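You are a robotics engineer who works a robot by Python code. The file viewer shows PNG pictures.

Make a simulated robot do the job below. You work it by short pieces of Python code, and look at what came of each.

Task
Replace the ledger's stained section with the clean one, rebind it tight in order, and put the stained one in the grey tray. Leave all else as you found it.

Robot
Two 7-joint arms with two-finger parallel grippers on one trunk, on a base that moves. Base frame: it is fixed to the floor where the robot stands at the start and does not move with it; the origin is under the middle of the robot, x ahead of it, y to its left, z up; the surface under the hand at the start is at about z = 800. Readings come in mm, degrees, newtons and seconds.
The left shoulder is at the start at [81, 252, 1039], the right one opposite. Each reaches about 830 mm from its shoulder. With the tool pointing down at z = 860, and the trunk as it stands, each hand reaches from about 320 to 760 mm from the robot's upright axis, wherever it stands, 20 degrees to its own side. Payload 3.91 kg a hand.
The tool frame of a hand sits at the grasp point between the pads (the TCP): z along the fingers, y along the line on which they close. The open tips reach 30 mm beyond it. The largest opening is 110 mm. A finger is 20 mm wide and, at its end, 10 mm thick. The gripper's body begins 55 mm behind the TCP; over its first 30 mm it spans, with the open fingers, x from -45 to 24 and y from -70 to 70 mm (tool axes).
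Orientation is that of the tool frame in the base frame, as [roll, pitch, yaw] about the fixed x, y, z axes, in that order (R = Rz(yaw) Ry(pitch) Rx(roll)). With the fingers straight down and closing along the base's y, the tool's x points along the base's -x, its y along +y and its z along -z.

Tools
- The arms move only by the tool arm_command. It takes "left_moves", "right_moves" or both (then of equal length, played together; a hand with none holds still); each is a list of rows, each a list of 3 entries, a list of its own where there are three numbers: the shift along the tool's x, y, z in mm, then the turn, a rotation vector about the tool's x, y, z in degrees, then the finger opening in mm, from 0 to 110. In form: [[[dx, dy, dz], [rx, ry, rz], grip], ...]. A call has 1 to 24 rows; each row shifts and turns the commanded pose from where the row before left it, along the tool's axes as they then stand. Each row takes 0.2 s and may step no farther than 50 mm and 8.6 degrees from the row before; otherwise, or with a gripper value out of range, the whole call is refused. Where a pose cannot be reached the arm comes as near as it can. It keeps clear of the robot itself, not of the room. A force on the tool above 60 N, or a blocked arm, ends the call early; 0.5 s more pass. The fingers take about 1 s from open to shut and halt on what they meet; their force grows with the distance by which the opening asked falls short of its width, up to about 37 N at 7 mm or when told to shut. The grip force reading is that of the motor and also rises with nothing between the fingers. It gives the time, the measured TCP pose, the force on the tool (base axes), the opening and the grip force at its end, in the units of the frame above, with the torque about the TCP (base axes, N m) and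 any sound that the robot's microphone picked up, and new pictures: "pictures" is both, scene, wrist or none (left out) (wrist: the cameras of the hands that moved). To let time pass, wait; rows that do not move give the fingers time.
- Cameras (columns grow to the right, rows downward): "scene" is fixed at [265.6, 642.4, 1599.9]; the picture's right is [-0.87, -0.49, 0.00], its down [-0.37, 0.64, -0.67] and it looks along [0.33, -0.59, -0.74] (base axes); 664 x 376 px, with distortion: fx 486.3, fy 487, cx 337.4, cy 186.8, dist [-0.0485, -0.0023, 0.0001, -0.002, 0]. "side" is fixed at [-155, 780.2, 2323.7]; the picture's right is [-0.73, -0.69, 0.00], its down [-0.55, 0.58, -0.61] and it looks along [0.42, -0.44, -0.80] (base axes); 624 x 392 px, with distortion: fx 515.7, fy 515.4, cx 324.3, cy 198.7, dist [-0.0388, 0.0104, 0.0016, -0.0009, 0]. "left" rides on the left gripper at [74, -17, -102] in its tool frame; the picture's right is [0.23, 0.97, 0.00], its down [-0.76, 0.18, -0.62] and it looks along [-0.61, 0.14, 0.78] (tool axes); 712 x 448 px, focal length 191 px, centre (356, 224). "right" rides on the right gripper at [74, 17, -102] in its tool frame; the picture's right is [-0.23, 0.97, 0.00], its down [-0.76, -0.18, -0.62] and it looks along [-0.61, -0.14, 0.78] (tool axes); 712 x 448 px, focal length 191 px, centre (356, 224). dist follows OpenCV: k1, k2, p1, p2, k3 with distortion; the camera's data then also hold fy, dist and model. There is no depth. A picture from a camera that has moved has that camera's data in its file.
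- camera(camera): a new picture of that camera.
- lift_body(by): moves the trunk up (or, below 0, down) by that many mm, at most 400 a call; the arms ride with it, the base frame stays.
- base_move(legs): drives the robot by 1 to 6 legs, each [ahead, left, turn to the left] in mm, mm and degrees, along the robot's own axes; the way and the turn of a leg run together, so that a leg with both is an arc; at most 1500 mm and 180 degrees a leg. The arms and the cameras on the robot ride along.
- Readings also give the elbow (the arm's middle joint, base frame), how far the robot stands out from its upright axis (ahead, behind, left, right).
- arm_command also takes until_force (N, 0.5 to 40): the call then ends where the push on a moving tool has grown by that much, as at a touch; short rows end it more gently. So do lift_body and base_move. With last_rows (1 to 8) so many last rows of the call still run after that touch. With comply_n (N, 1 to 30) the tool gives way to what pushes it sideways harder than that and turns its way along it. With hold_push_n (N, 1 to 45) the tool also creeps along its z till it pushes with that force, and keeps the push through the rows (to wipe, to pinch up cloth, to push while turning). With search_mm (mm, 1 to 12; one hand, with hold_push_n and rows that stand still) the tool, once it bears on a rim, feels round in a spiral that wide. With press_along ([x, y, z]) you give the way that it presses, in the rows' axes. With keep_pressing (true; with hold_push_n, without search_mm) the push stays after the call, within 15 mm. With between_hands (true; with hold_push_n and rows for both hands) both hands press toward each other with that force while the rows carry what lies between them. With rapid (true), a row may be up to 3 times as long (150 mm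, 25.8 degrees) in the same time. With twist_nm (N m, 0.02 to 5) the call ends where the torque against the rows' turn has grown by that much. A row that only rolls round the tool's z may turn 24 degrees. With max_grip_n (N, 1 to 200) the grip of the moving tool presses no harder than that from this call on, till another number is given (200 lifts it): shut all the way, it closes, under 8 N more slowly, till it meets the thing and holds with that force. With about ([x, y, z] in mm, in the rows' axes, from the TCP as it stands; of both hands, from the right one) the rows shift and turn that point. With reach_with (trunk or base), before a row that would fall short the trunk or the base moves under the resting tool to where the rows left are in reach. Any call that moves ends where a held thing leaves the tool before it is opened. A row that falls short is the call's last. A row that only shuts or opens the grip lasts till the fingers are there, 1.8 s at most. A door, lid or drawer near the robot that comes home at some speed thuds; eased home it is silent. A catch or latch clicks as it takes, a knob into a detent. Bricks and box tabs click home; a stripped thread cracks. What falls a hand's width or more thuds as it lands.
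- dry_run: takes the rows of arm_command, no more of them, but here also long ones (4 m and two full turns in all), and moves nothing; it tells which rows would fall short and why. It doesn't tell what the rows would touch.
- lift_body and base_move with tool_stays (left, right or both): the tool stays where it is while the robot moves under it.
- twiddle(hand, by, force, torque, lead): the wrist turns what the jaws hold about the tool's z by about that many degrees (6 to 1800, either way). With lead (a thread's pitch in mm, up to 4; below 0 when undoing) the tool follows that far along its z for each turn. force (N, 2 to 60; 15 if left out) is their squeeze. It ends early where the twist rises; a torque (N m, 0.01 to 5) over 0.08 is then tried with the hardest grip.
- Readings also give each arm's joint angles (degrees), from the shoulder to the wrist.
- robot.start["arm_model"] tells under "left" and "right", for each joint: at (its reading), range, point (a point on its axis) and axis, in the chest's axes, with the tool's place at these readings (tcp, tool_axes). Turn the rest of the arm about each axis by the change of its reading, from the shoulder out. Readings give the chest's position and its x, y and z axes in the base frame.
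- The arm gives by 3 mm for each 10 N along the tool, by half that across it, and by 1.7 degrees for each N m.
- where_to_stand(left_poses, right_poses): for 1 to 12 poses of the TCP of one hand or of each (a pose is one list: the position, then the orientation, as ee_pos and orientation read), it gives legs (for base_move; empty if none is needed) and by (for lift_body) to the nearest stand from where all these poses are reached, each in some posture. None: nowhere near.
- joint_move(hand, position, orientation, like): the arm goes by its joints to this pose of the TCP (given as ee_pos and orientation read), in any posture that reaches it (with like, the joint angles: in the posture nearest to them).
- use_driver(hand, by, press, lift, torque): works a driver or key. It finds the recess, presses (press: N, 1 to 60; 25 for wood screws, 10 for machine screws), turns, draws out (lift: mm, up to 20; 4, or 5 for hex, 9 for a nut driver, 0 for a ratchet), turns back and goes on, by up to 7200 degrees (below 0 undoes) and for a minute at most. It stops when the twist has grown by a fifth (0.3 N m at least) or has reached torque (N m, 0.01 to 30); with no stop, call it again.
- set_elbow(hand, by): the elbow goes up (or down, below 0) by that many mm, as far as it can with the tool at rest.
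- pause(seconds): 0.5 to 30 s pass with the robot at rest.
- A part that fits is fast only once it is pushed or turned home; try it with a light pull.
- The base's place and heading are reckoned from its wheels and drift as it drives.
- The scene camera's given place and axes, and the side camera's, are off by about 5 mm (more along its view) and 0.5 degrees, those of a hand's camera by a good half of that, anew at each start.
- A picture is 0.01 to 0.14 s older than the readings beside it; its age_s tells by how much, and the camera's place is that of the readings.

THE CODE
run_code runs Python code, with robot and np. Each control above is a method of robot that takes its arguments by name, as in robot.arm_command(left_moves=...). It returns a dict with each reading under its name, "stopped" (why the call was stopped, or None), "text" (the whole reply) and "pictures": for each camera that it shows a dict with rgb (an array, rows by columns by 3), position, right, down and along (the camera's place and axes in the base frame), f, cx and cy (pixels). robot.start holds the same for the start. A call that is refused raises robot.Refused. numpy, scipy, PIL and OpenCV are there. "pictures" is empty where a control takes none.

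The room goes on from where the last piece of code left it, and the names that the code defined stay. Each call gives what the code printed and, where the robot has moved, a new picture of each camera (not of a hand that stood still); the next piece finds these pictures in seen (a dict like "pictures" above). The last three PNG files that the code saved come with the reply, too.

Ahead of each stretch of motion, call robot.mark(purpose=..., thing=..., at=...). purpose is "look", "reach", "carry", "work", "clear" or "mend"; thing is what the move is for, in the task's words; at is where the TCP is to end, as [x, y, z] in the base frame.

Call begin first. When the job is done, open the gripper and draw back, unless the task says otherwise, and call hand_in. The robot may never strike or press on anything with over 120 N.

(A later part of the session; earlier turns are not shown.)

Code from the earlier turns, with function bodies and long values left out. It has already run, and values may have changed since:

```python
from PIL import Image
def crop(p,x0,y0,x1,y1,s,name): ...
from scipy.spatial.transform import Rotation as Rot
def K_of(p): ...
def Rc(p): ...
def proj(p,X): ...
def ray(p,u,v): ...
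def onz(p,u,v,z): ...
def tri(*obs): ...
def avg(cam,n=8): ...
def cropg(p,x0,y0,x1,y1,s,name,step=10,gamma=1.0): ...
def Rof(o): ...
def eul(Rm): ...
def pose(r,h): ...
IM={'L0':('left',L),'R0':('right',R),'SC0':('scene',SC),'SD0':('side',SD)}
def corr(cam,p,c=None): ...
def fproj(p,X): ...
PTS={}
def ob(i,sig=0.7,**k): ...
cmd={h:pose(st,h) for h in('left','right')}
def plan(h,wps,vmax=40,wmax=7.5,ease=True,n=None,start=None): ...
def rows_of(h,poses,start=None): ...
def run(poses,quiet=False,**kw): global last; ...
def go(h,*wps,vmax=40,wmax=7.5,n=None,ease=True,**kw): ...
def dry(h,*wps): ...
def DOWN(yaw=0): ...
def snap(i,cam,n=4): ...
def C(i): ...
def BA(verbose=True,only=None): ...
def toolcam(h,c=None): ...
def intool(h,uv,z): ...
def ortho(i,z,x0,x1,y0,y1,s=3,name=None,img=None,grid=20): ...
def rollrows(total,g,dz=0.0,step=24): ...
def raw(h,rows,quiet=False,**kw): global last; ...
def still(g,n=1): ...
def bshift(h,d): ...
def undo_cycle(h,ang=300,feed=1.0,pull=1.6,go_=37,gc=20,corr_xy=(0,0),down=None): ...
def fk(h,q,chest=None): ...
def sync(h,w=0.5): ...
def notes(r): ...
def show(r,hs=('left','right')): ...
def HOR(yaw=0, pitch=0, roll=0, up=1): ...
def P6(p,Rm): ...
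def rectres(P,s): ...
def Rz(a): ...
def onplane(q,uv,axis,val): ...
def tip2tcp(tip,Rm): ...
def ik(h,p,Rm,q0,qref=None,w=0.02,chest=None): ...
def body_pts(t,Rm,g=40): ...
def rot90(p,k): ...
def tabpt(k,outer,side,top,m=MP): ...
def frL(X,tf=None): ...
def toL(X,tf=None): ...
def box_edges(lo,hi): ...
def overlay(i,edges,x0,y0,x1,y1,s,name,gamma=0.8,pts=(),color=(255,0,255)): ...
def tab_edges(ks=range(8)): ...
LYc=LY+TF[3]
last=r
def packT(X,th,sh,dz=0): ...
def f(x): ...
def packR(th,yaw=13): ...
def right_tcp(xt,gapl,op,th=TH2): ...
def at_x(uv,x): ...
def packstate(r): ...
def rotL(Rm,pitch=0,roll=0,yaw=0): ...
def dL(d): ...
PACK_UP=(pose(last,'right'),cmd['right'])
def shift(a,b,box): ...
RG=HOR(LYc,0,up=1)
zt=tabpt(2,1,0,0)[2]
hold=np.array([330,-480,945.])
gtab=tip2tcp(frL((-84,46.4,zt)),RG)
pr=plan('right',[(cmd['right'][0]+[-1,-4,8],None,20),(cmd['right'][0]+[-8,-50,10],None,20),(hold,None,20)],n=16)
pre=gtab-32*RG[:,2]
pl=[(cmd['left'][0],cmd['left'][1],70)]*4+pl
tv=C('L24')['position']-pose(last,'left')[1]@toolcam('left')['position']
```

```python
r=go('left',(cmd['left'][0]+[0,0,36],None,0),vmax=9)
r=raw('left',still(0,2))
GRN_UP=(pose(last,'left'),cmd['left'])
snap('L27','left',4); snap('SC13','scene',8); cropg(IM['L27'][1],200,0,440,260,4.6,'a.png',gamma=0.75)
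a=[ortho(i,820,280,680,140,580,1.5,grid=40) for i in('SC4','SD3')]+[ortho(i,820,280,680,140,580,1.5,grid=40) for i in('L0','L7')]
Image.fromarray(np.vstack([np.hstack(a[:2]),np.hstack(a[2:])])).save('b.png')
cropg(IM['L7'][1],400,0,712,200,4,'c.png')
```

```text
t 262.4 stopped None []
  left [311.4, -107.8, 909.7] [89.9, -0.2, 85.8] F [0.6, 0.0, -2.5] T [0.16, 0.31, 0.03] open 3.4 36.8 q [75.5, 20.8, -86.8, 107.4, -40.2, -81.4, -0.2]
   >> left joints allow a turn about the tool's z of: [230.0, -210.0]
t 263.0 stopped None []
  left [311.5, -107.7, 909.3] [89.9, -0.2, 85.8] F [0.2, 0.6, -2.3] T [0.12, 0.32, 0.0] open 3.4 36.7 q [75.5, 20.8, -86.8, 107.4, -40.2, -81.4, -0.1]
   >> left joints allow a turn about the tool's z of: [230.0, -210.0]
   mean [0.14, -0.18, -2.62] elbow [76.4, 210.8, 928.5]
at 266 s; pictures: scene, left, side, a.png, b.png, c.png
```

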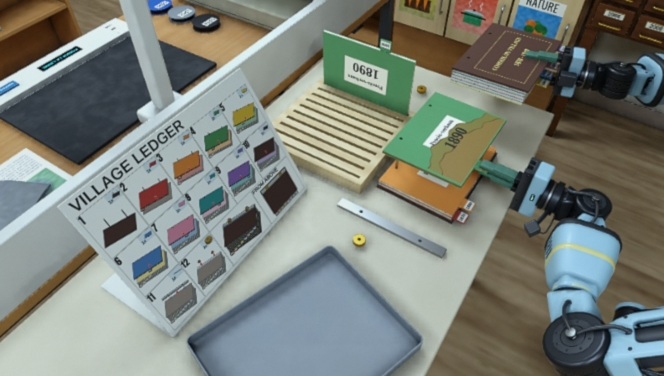

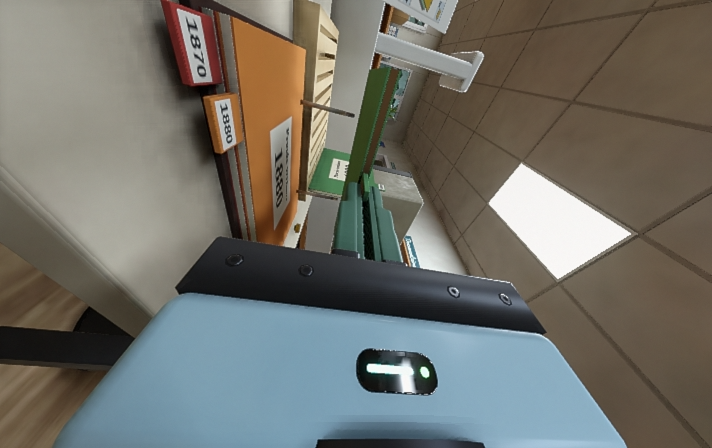

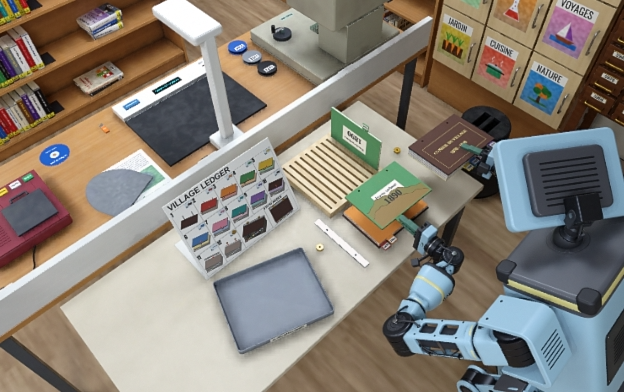

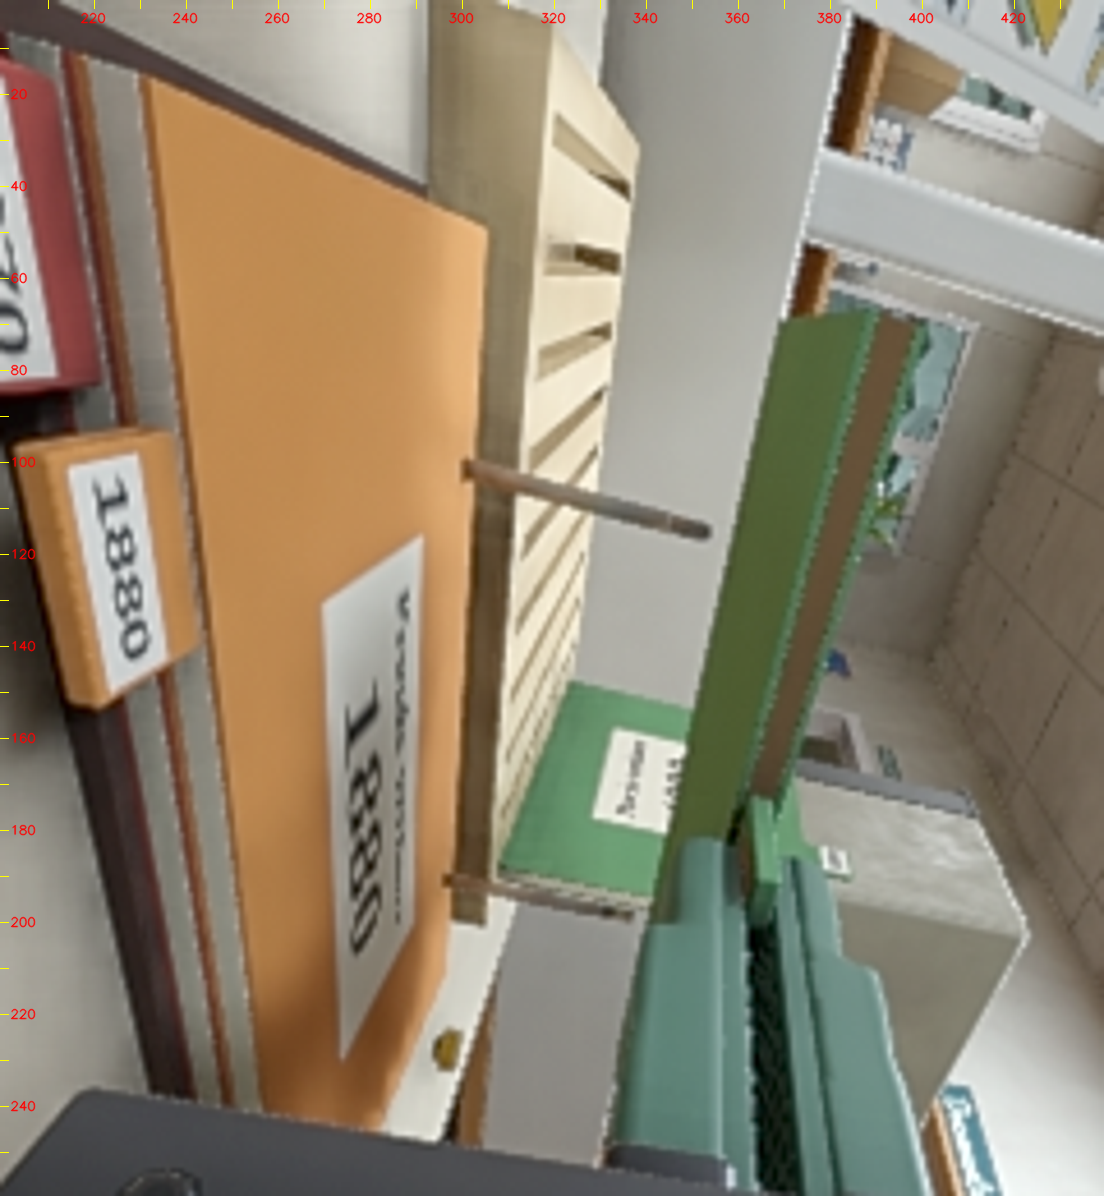

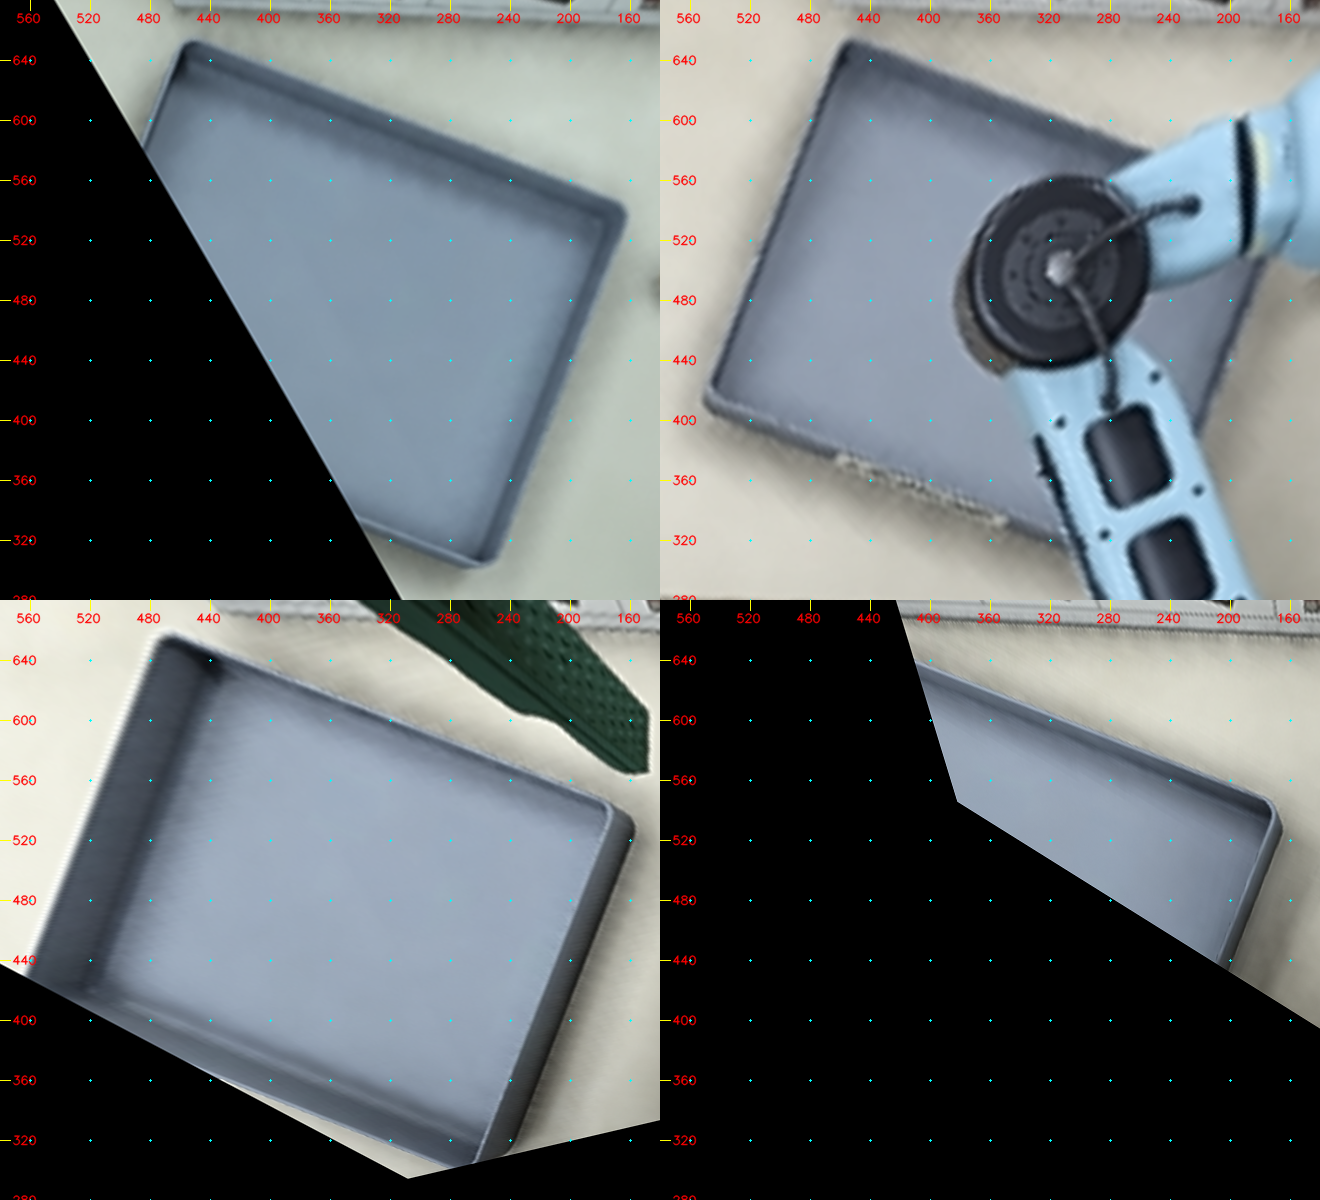

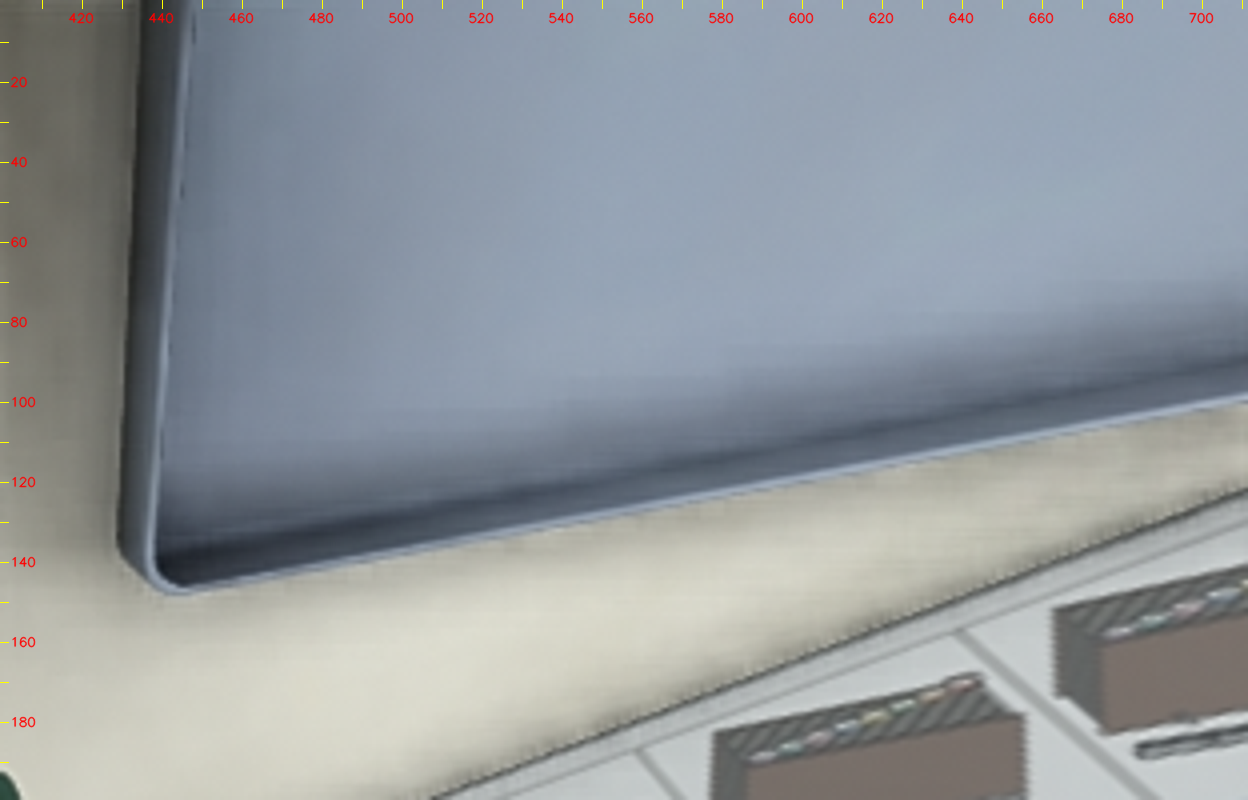

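```python
TY=-20.4; TC=np.array([474.7,357.7,0])
def frT(X): return Rz(TY)@np.array(X,float)+TC
RT=HOR(TY,12,up=1)
wps=[(cmd['left'][0]+[-16,14,11],None,0),((330,170,928),HOR(-12,1,up=1),0),(frT((-95,30,897)),RT,0),(frT((-95,34.4,865)),RT,0)]
dry('left',*[w[:2] for w in wps],(frT((-97,34.4,850)),HOR(TY,32,up=1)),(frT((-150,34.4,890)),HOR(TY,32,up=1)))
r=go('left',*wps,vmax=32)
snap('SC14','scene',3); snap('SD14','side',6); cropg(IM['SD14'][1],200,230,400,380,6,'a.png')
```

```text
every row is in reach
t 272.9 stopped None []
  left [397.4, 424.0, 864.7] [102.2, -0.1, 70.0] F [0.1, 0.2, -2.5] T [0.22, 0.29, 0.02] open 3.4 37.0 q [90.2, 67.6, -97.5, 60.1, -141.0, -33.4, 137.5]
   >> left joints allow a turn about the tool's z of: [320.0, -40.0]
at 275 s; pictures: scene, left, side, a.png
```

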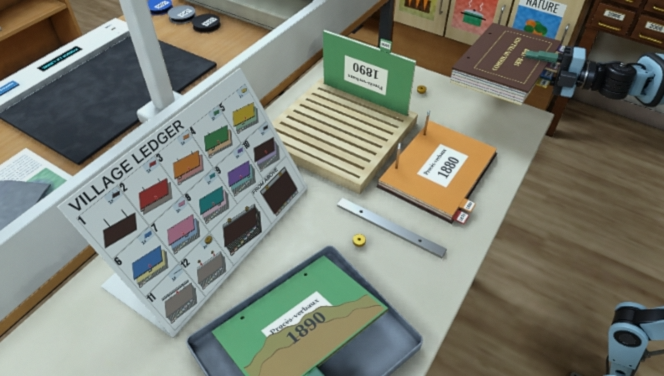

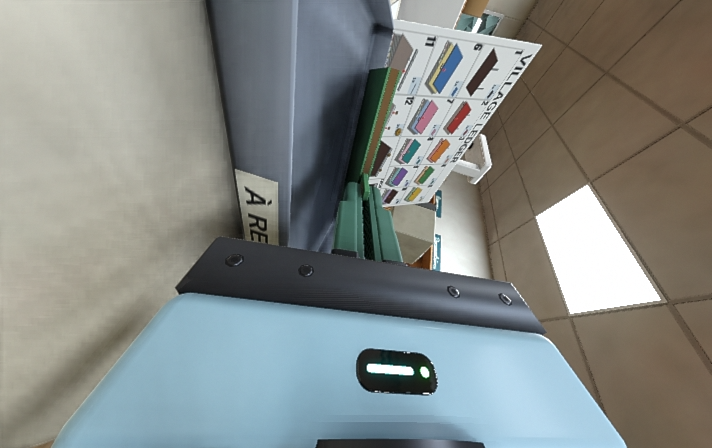

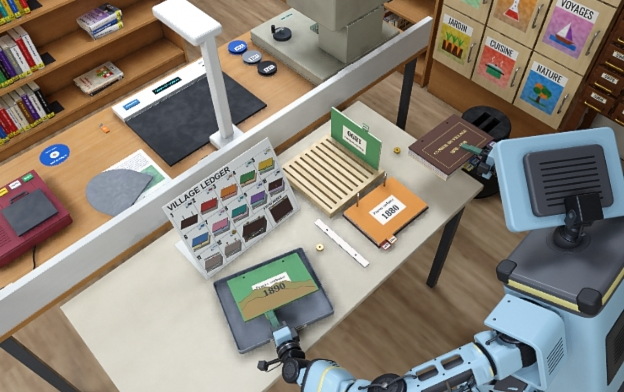

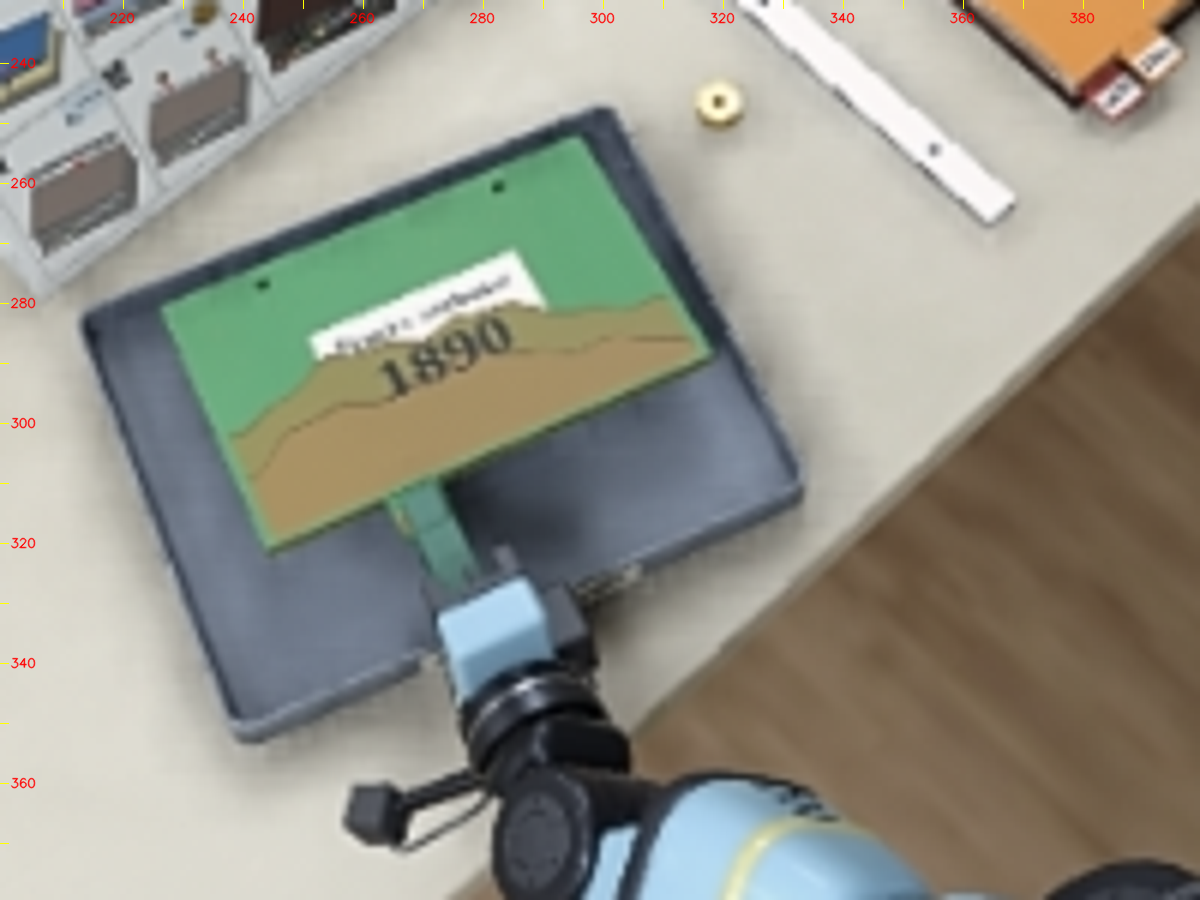

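```python
r=go('left',(cmd['left'][0]+[0,0,-17],None,0),vmax=2,ease=False,until_force=1.5)
snap('L28','left',2)
q=C('L28'); 
def toT(X): return (np.array(X)-TC)@Rz(TY)
print(toT(pose(last,'left')[0])); cropg(IM['L28'][1],180,0,440,260,4.4,'a.png',gamma=0.75)
```

```text
t 279.6 stopped stopped in row 9 (left hand): the force on the tool changed by as much as was asked; the commanded pose now lies on the row's line, as far along as the tool got []
  left [397.7, 422.8, 853.2] [101.8, 0.1, 69.9] F [-0.9, -0.2, -0.9] T [0.1, 0.06, -0.05] open 3.4 36.6 q [88.3, 66.2, -97.0, 58.0, -139.7, -35.0, 136.2]
   >> left joints allow a turn about the tool's z of: [320.0, -40.0]
   >> stopped in row 9 (left hand): the force on the tool changed by as much as was asked; the commanded pose now lies on the row's line, as far along as the tool got
[-94.9  34.2 853.2]
at 280 s; pictures: scene, right, left, side, a.png
```

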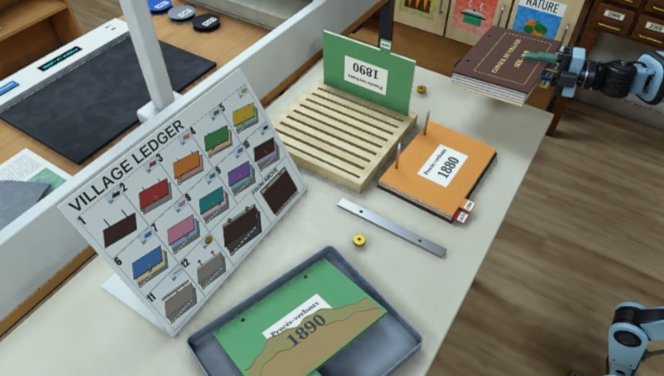

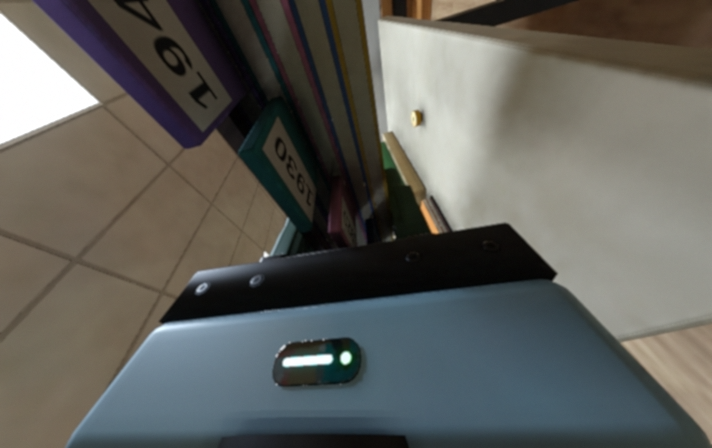

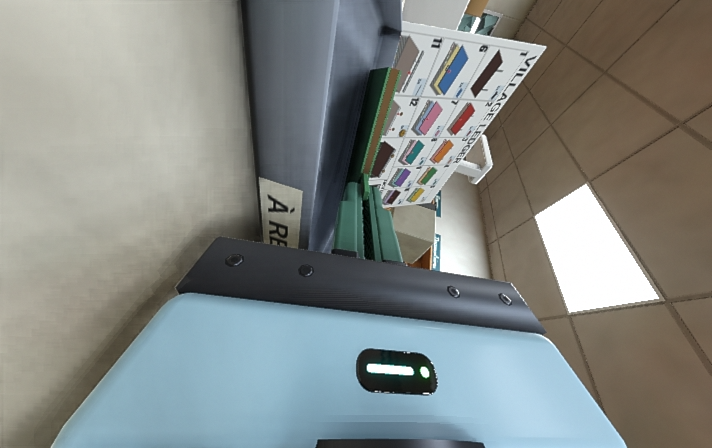

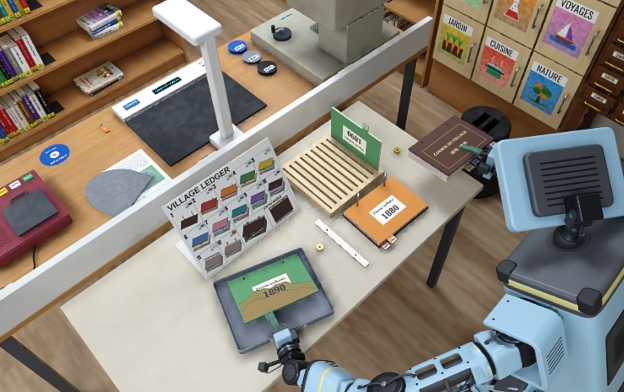

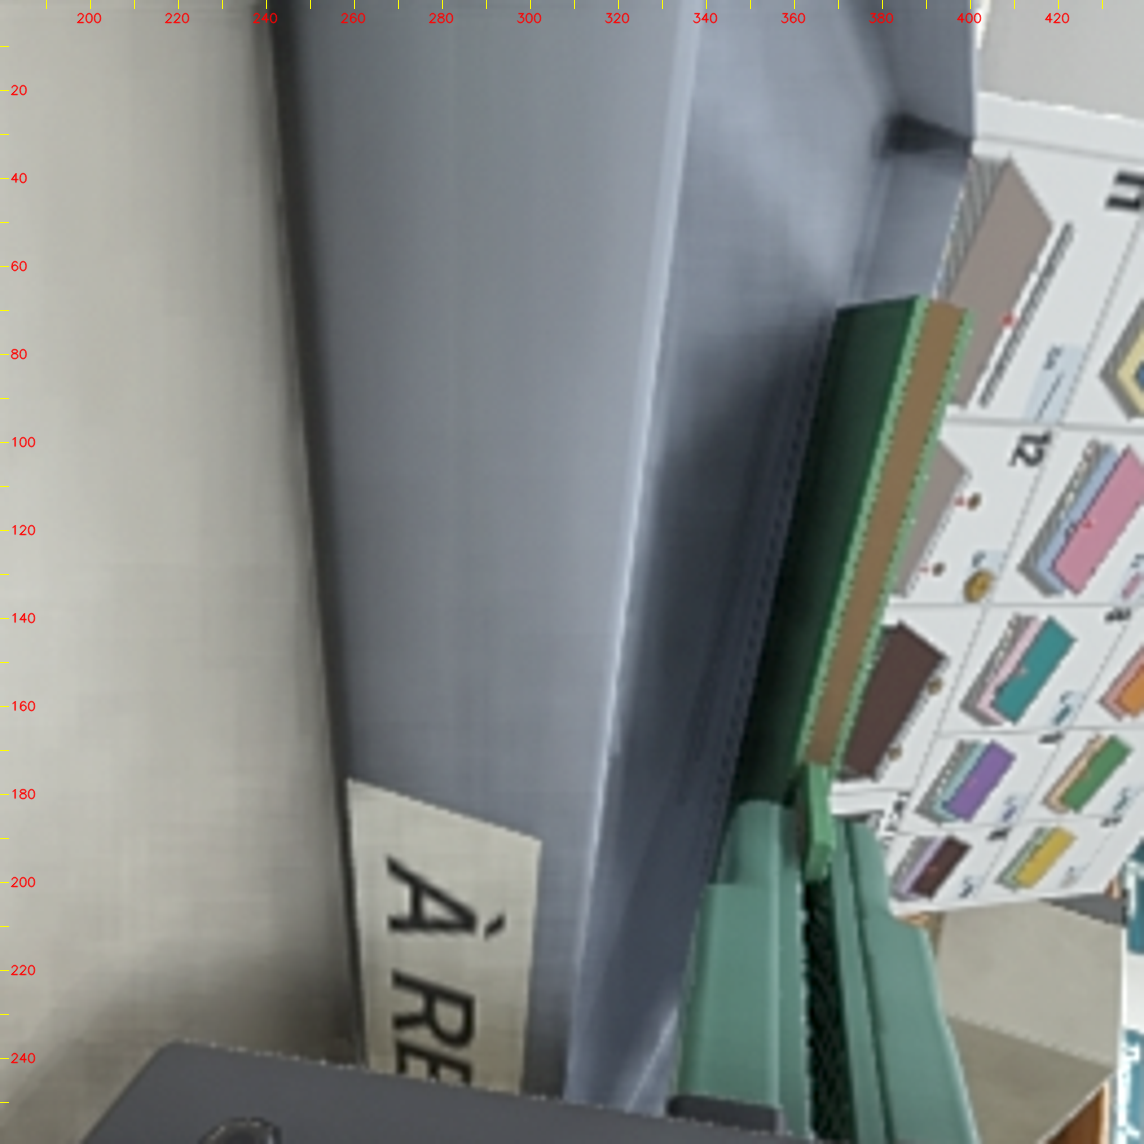

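```python
show(last); packstate(last); print(cmd['right'][0])
b=[toT(onz(q,*uv,799.5)) for uv in[(240.5,0),(251,120),(262.5,238)]]; print(np.array(b))
xw=np.mean([x[0] for x in b[1:]])
for uv in[(335,0),(322,125),(308.5,245)]:
    o=toT(q['position']); d=ray(q,*uv)@Rz(TY); print(o+d*(xw-o[0])/d[0])
snap('R18','right',2); print(shift(IM['R18'][1]['rgb'],IM['R17'][1]['rgb'],(260,120,320,210)))
```

```text
t 279.6 stopped stopped in row 9 (left hand): the force on the tool changed by as much as was asked; the commanded pose now lies on the row's line, as far along as the tool got []
  left [397.7, 422.8, 853.2] [101.8, 0.1, 69.9] F [-0.9, -0.2, -0.9] T [0.1, 0.06, -0.05] open 3.4 36.6 q [88.3, 66.2, -97.0, 58.0, -139.7, -35.0, 136.2]
  right [330.0, -481.1, 937.8] [-94.9, 0.6, -81.4] F [0.1, -0.6, -14.5] T [-0.21, 1.04, -0.03] open 45.3 37.0 q [34.1, 61.7, -25.6, 117.4, -23.3, -27.4, -7.2]
   >> left joints allow a turn about the tool's z of: [320.0, -40.0]
   >> stopped in row 9 (left hand): the force on the tool changed by as much as was asked; the commanded pose now lies on the row's line, as far along as the tool got
tcp [ -68.9 -325.8  938.7] yaw,pitch,roll [-0.09, 4.91, -0.52] F [  0.1  -0.6 -14.5] T [-0.29, 1.02, -0.03] open 45.3 37.0
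[ 330. -480.  945.]
[[-121.   115.8  799.5]
 [-121.4   83.2  799.5]
 [-121.    17.5  799.5]]
[-121.2  121.1  828.2]
[-121.2   89.2  828.5]
[-121.2   24.3  828.5]
([-0.3799999952316284, 0.23999999463558197], 0.95)
at 282 s; pictures: none, as the robot has not moved
```

```python
cmd['right']=(np.array([330.3,-481.4,940.8]),rotL(PACK_UP[0][1]))   # a stop by force resets the aim to the sagged pose
RHOLD=(hold,PACK_UP[1][1])
def tray_pose(c,pitch,g):
    Rm=HOR(TY,pitch,up=1); return frT(c)+Rm[:,1]*g/2-11.6*Rm[:,2],Rm,g
ps=[]
for f_,g in zip(np.linspace(0,1,9)[1:],[15,18,21,24,27,30,30,30]):
    ps.append(tray_pose((-84.8-3.4*f_,34.2,844.6-16.6*f_),11.8+23.2*f_,g))
Rm=ps[-1][1]; out=[(ps[-1][0]-d*Rm[:,2],Rm,30) for d in(4,10,17,25,38)]
dry('left',ps[3][:2],ps[-1][:2],out[-1][:2])
robot.mark(purpose='clear',thing="stained section",at=out[-1][0].round().tolist())
r=raw('left',still(12),quiet=True)
r=run({'left':ps,'right':plan('right',[(RHOLD[0],RHOLD[1],20)],n=6)}); packstate(r)
r=run({'left':out})
snap('SD15','side',6); cropg(IM['SD15'][1],200,230,400,380,6,'a.png')
```

```text
every row is in reach
t 287.4 stopped None []
  left [405.0, 421.0, 846.4] [125.1, 0.1, 69.4] F [-0.4, -0.5, -1.9] T [0.01, -0.01, -0.03] open 30.4 0.5 q [120.9, 60.5, -139.8, 60.2, -155.7, -25.7, 166.0]
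  right [328.6, -481.4, 941.7] [-92.9, 0.3, -81.3] F [1.0, -0.1, -13.5] T [-0.16, 1.01, 0.02] open 45.3 37.1 q [32.5, 60.0, -23.5, 117.2, -26.6, -26.1, -6.3]
   >> left joints allow a turn about the tool's z of: [340.0, -10.0]
   >> right joints allow a turn about the tool's z of: [290.0, -200.0]
tcp [ -70.3 -326.2  942.6] yaw,pitch,roll [0.0, 2.89, -0.36] F [  1.   -0.  -13.5] T [-0.24, 1.0, 0.02] open 45.3 37.1
t 289.0 stopped None []
  left [375.6, 432.5, 869.7] [125.1, 0.2, 69.3] F [-0.4, -0.4, -0.3] T [0.0, 0.02, 0.0] open 30.1 0.1 q [131.3, 65.9, -147.8, 68.3, -157.7, -24.4, 166.0]
   >> left joints allow a turn about the tool's z of: [340.0, 0.0]
at 291 s; pictures: scene, right, left, side, a.png
```

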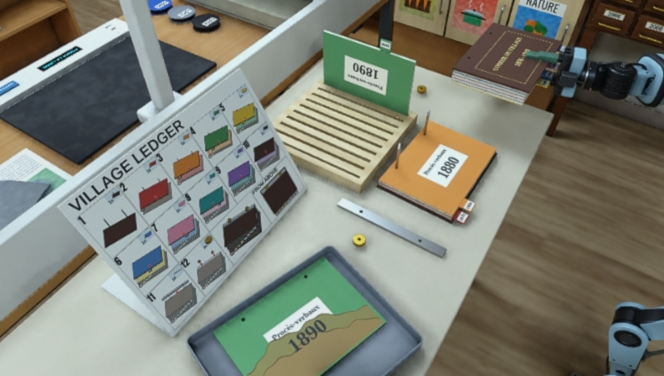

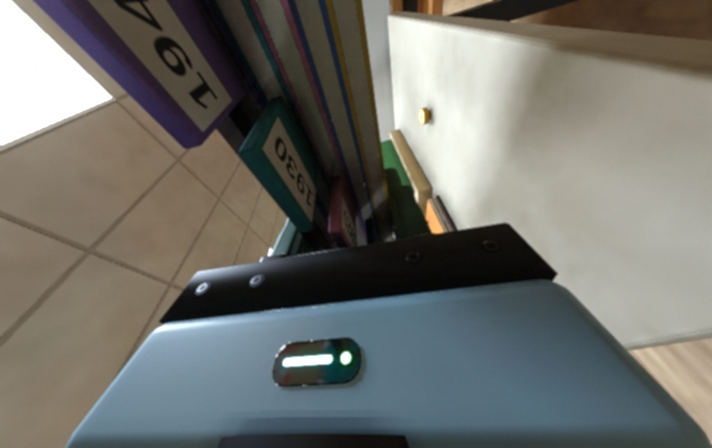

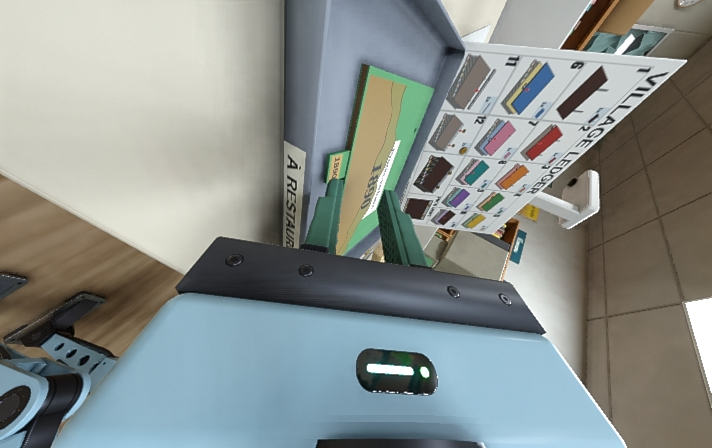

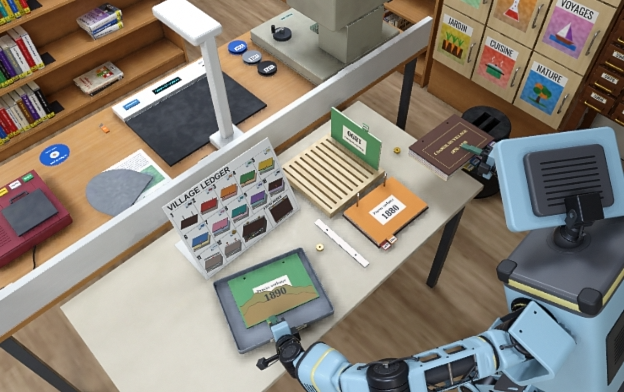

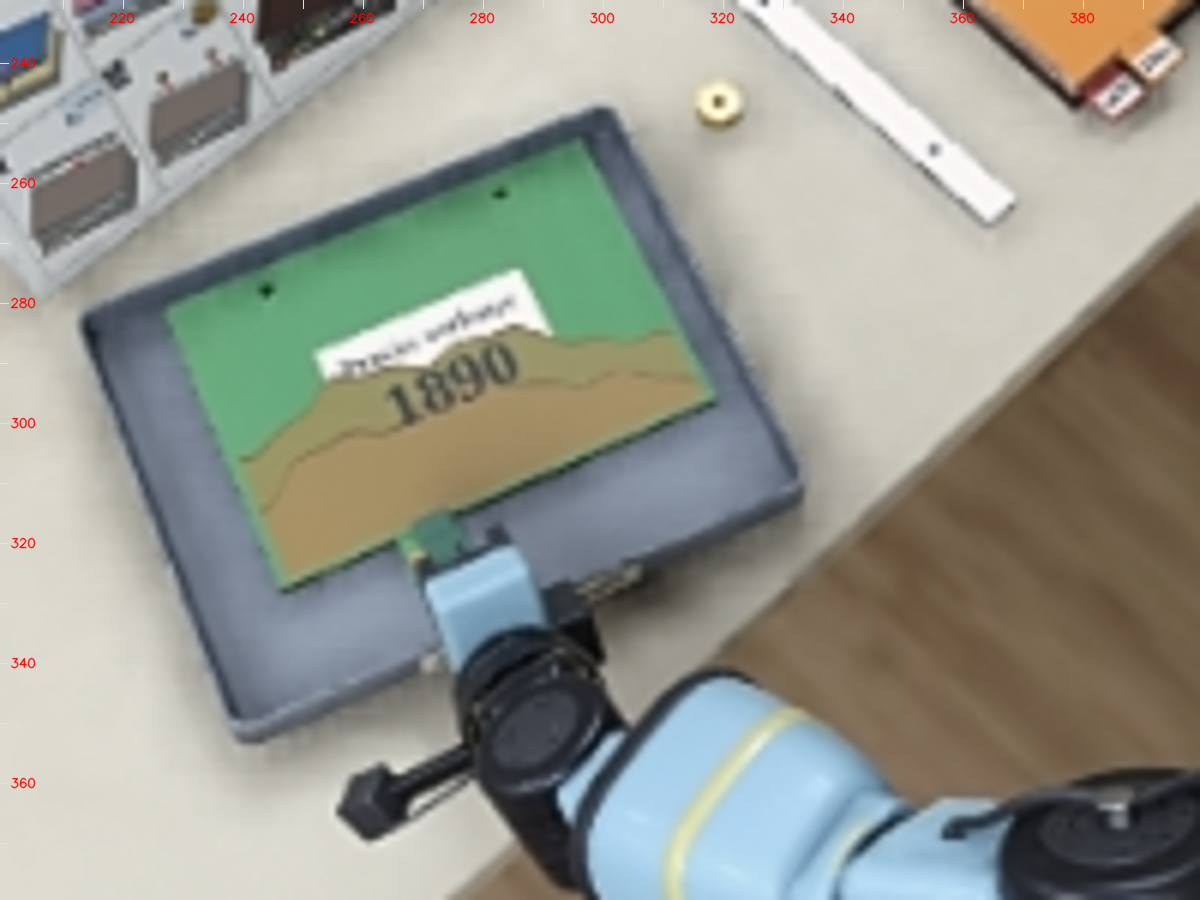

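```python
sync('left',0.4)
Rd=DOWN(19); tg=np.array([325,115,1100.])
Rmid=cmd['left'][1]@Rot.from_rotvec(0.5*Rot.from_matrix(cmd['left'][1].T@Rd).as_rotvec()).as_matrix()
dry('left',((350,400,930),None),((335,260,1030),Rmid),(tg,Rd))
dry('left',((345,330,940),HOR(-20,15,up=1)),((320,150,1000),HOR(-20,30,up=1)),(tg,DOWN(-70)),(tg,Rd))
qn=np.array(last['left_joint angles'])
for q0 in([125,25,-75,100,90,-105,90],[125,25,-75,100,-90,105,-90]):
    q1,e=ik('left',tg,Rd,q0,qref=q0); print(q1,e)
    for f_ in np.linspace(0,1,7):
        t,Rm,J=fk('left',qn+f_*(q1-qn)); print('   ',t,'low',body_pts(t,Rm)[:,2].min().round(),'elbow',J[3])
# reach at the rack from the candidate stand
ch=(np.array(last['chest position']),np.array(last['chest axes']).T); b0=np.array(last['robot x, y, heading'])
def chest_at(b):
    Rr=Rz(b[2]-b0[2]); return (Rr@(ch[0]-[b0[0],b0[1],0])+[b[0],b[1],0],Rr@ch[1])
for z in(1022,1070,1130):
    q1,e=ik('left',np.array([645,-277,z]),DOWN(-2.7),[125,25,-75,60,90,-105,90],qref=[125,25,-75,60,90,-90,90],chest=chest_at((-45,-260,-22))); print(z,q1,round(e,1))
```

```text
left hand would fall short: row 1, 2, 3 (row 1: joint 3, 5 at its end (1 is at the shoulder); short by 63.0 mm and 0.0 degrees; another posture of the arm reaches the last pose; with reach_with the robot looks for a place from which the rows are in reach)
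every row is in reach
[ 123.2   38.5  -74.3   84.5   93.6 -110.2   66.6] 0.005289848359584233
    [375.6 433.8 870.3] low 829.0 elbow [ -14.2  420.  1155.4]
    [ 453.2  331.3 1023.3] low 961.0 elbow [  11.9  404.6 1162. ]
    [ 483.1  322.3 1172.7] low 1063.0 elbow [  35.9  387.2 1168. ]
    [ 485.3  366.6 1222.8] low 1081.0 elbow [  57.7  368.4 1173. ]
    [ 476.1  361.4 1166.4] low 1071.0 elbow [  77.1  348.4 1177.1]
    [ 431.3  255.4 1094.4] low 1072.0 elbow [  94.1  327.8 1180.1]
    [ 325.  115. 1100.] low 1070.0 elbow [ 108.8  307.  1182. ]
[ 123.2   38.5  -74.3   84.5  -86.4  110.2 -113.4] 0.005288299400485256
    [375.6 433.8 870.3] low 829.0 elbow [ -14.2  420.  1155.4]
    [452.8 409.  931. ] low 898.0 elbow [  11.9  404.6 1162. ]
    [489.8 371.5 974.9] low 957.0 elbow [  35.9  387.2 1168. ]
    [ 492.   314.8 1001.3] low 970.0 elbow [  57.7  368.4 1173. ]
    [ 462.1  241.4 1022.4] low 981.0 elbow [  77.1  348.4 1177.1]
    [ 403.   166.9 1052.9] low 1016.0 elbow [  94.1  327.8 1180.1]
    [ 325.  115. 1100.] low 1070.0 elbow [ 108.8  307.  1182. ]
1022 [120.1  27.6 -83.   60.1  88.5 -99.1  51.8] 0.0
1070 [ 124.3   25.9  -81.8   56.7   89.6 -103.6   50.4] 0.0
1130 [ 129.9   22.4  -80.6   49.3   90.2 -109.    47.2] 0.0
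at 293 s; pictures: scene, side
```

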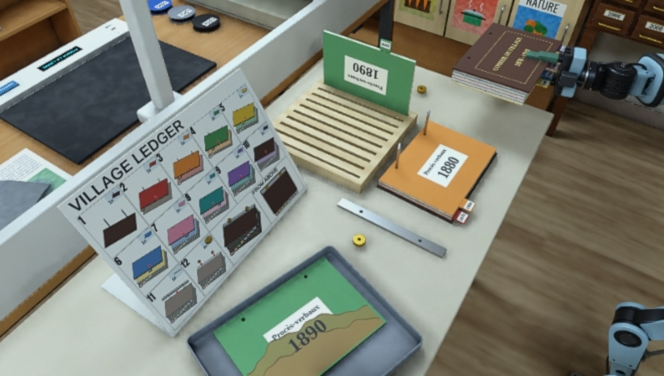

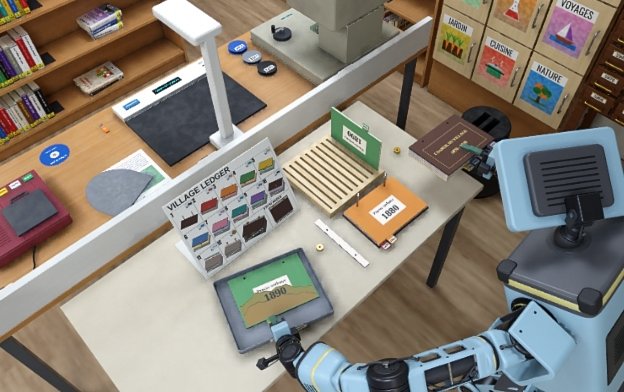

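```python
wps=[((345,330,940),HOR(-20,15,up=1),26),((322,165,1015),HOR(-10,48,up=1),24),(tg,Rd,24)]
ps=plan('left',wps,vmax=40,wmax=8.2)
print(len(ps)); rows=rows_of('left',ps)
t1=robot.dry_run(left_moves=rows_of('left',[(np.array(w[0],float),w[1],24) for w in wps]))['text']; print(t1)
if t1.startswith('every'):
    robot.mark(purpose='reach',thing="clean section in the rack",at=[645,-277,1022])
    r=run({'left':ps}); packstate(r)
```

```text
25
left hand would fall short: row 2 (row 2: the arm can't take that pose from this posture; short by 168.0 mm and 32.0 degrees; another posture of the arm reaches the last pose; with reach_with the robot looks for a place from which the rows are in reach)
at 295 s; pictures: scene, side
```

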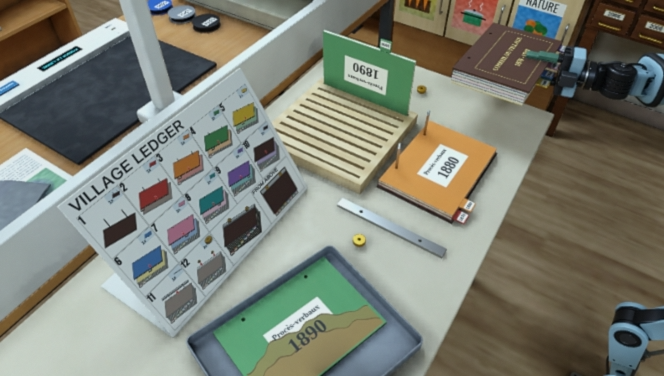

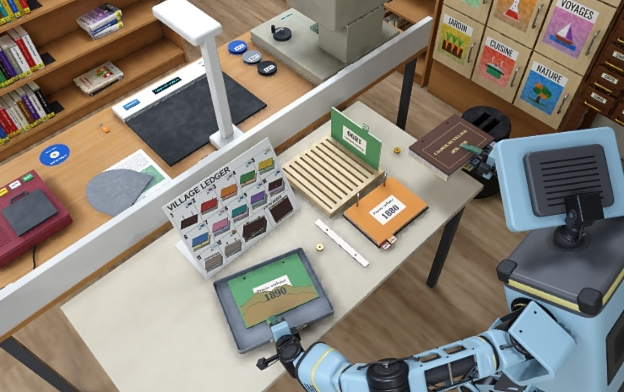

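```python
def drows(h,ps):
    k=int(np.ceil(len(ps)/24)); sub=ps[k-1::k]
    if sub[-1] is not ps[-1]: sub=sub[:-1]+[ps[-1]] if len(sub)>=24 else sub+[ps[-1]]
    return robot.dry_run(**{h+'_moves':rows_of(h,sub)})['text']
cands={
'a':[((345,330,940),HOR(-20,15,up=1),26),((320,150,1000),HOR(-20,30,up=1),24),((322,120,1070),HOR(0,70,up=1),24),(tg,Rd,24)],
'b':[((345,330,925),HOR(-20,10,up=1),26),((320,170,965),HOR(-22,20,up=1),24),((320,120,1050),HOR(-10,60,up=1),24),(tg,Rd,24)],
'c':[((350,330,920),HOR(-25,12,up=1),26),((330,190,950),HOR(-25,25,up=1),24),(tg,Rd,24)],
}
for k,w in cands.items():
    ps=plan('left',w,vmax=42,wmax=8.2); print(k,len(ps),drows('left',ps))
```

```text
a 28 every row is in reach
b 29 every row is in reach
c 25 every row is in reach
at 298 s; pictures: scene, side
```

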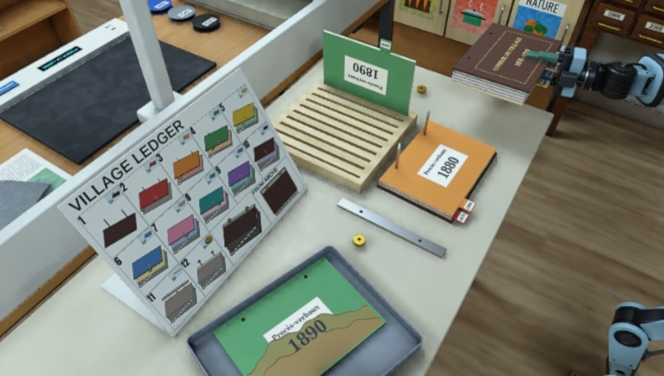

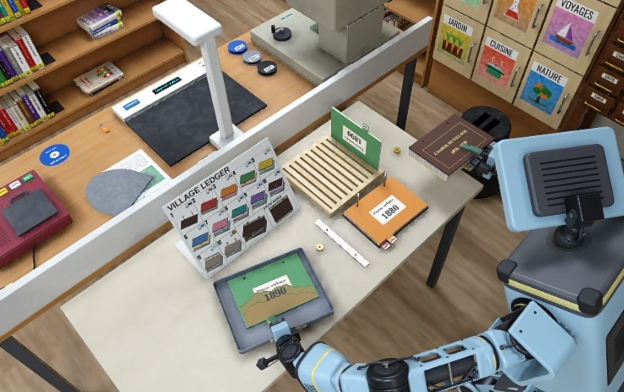

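```python
ps=plan('left',cands['c'],vmax=42,wmax=8.2,n=24)
rw=rows_of('left',ps); print(max(np.linalg.norm(x[0]) for x in rw),max(np.linalg.norm(x[1]) for x in rw))
if max(np.linalg.norm(x[1]) for x in rw)>8.55: ps=plan('left',cands['c'],vmax=42,wmax=8.2)
robot.mark(purpose='reach',thing="clean section in the rack",at=[645,-277,1022])
r=run({'left':ps}); packstate(r); print(r['left_elbow'])
```

```text
43.402016796457744 8.473769695949969
t 304.6 stopped None []
  left [322.4, 113.9, 1100.0] [179.9, -0.2, -161.1] F [0.0, -0.2, -0.2] T [0.01, 0.0, 0.0] open 25.2 0.1 q [143.1, 38.7, -104.9, 84.6, 110.2, -94.3, 63.1]
   >> left joints allow a turn about the tool's z of: [230.0, -110.0]
tcp [ -69.7 -325.7  942.5] yaw,pitch,roll [0.01, 3.11, -0.31] F [ -0.6   0.2 -14.9] T [-0.26, 1.02, 0.01] open 45.3 37.0
[82.2, 307.1, 1258.9]
at 305 s; pictures: scene, left, side
```

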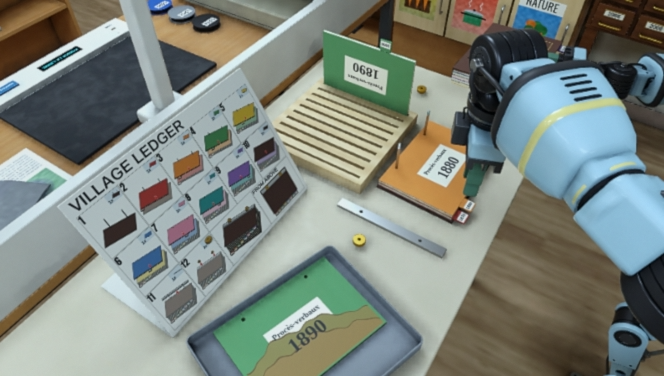

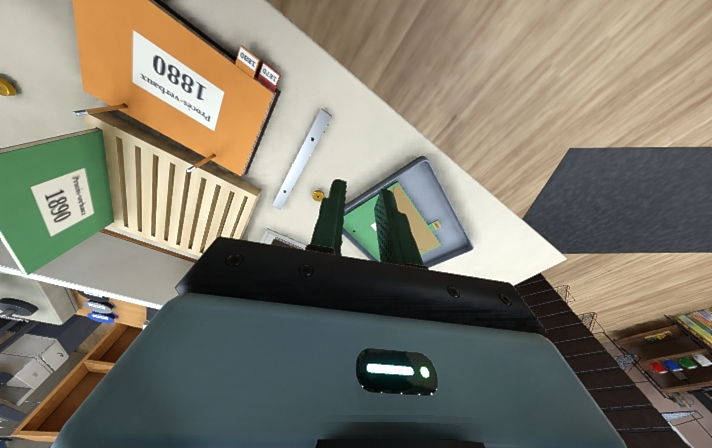

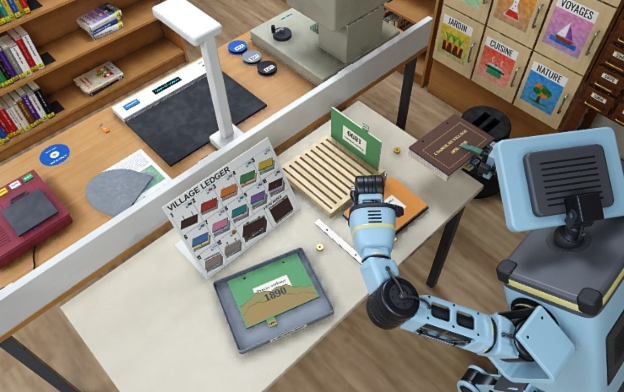

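```python
STAND_B=np.array(last['robot x, y, heading']); print(STAND_B)
def rebase(r,b0):
    b1=np.array(r['robot x, y, heading']); Rr=Rz(b1[2]-b0[2])
    for h in cmd: cmd[h]=(Rr@(cmd[h][0]-[b0[0],b0[1],0])+[b1[0],b1[1],0],Rr@cmd[h][1])
sync('left',0.5)
r=robot.base_move(legs=[[213,-93,-21.6]]); last=r; show(r); print(r['robot x, y, heading'],r['chest position'])
rebase(r,STAND_B); print(cmd['left'][0],cmd['right'][0]); sync('left',0.5)
snap('L29','left',3); snap('SC15','scene',4); snap('R19','right',2); print(shift(IM['R19'][1]['rgb'],IM['R17'][1]['rgb'],(150,30,240,130)))
cropg(IM['L29'][1],200,40,460,280,4.5,'a.png')
print(proj(C('L29'),[frL(toL(PTS[n],np.zeros(4))) for n in('grTN','grTF','grBN','rackNR')]))
```

```text
[-235.5 -128.    -0.4]
t 315.9 stopped None []
  left [566.5, -238.5, 1099.2] [179.9, -0.1, 177.3] F [0.1, -1.1, 0.2] T [0.0, -0.02, -0.01] open 25.2 0.1 q [143.1, 38.7, -104.9, 84.7, 110.2, -94.2, 63.0]
  right [354.6, -792.5, 941.6] [-93.0, 0.4, -102.8] F [0.1, -1.2, -14.8] T [0.22, 1.03, -0.01] open 45.3 37.3 q [32.5, 60.1, -23.7, 117.1, -26.7, -26.3, -6.0]
[-36.9, -258.6, -21.5] [4.3, -277.2, 1148.2]
[ 572.1 -233.7 1100. ] [ 364.  -790.6  945. ]
([-0.6600000262260437, -0.25], 0.966)
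[[332.5 156.1]
 [313.7 283.9]
 [340.6 125.6]
 [329.7 110.5]]
at 318 s; pictures: scene, right, left, side, a.png
```

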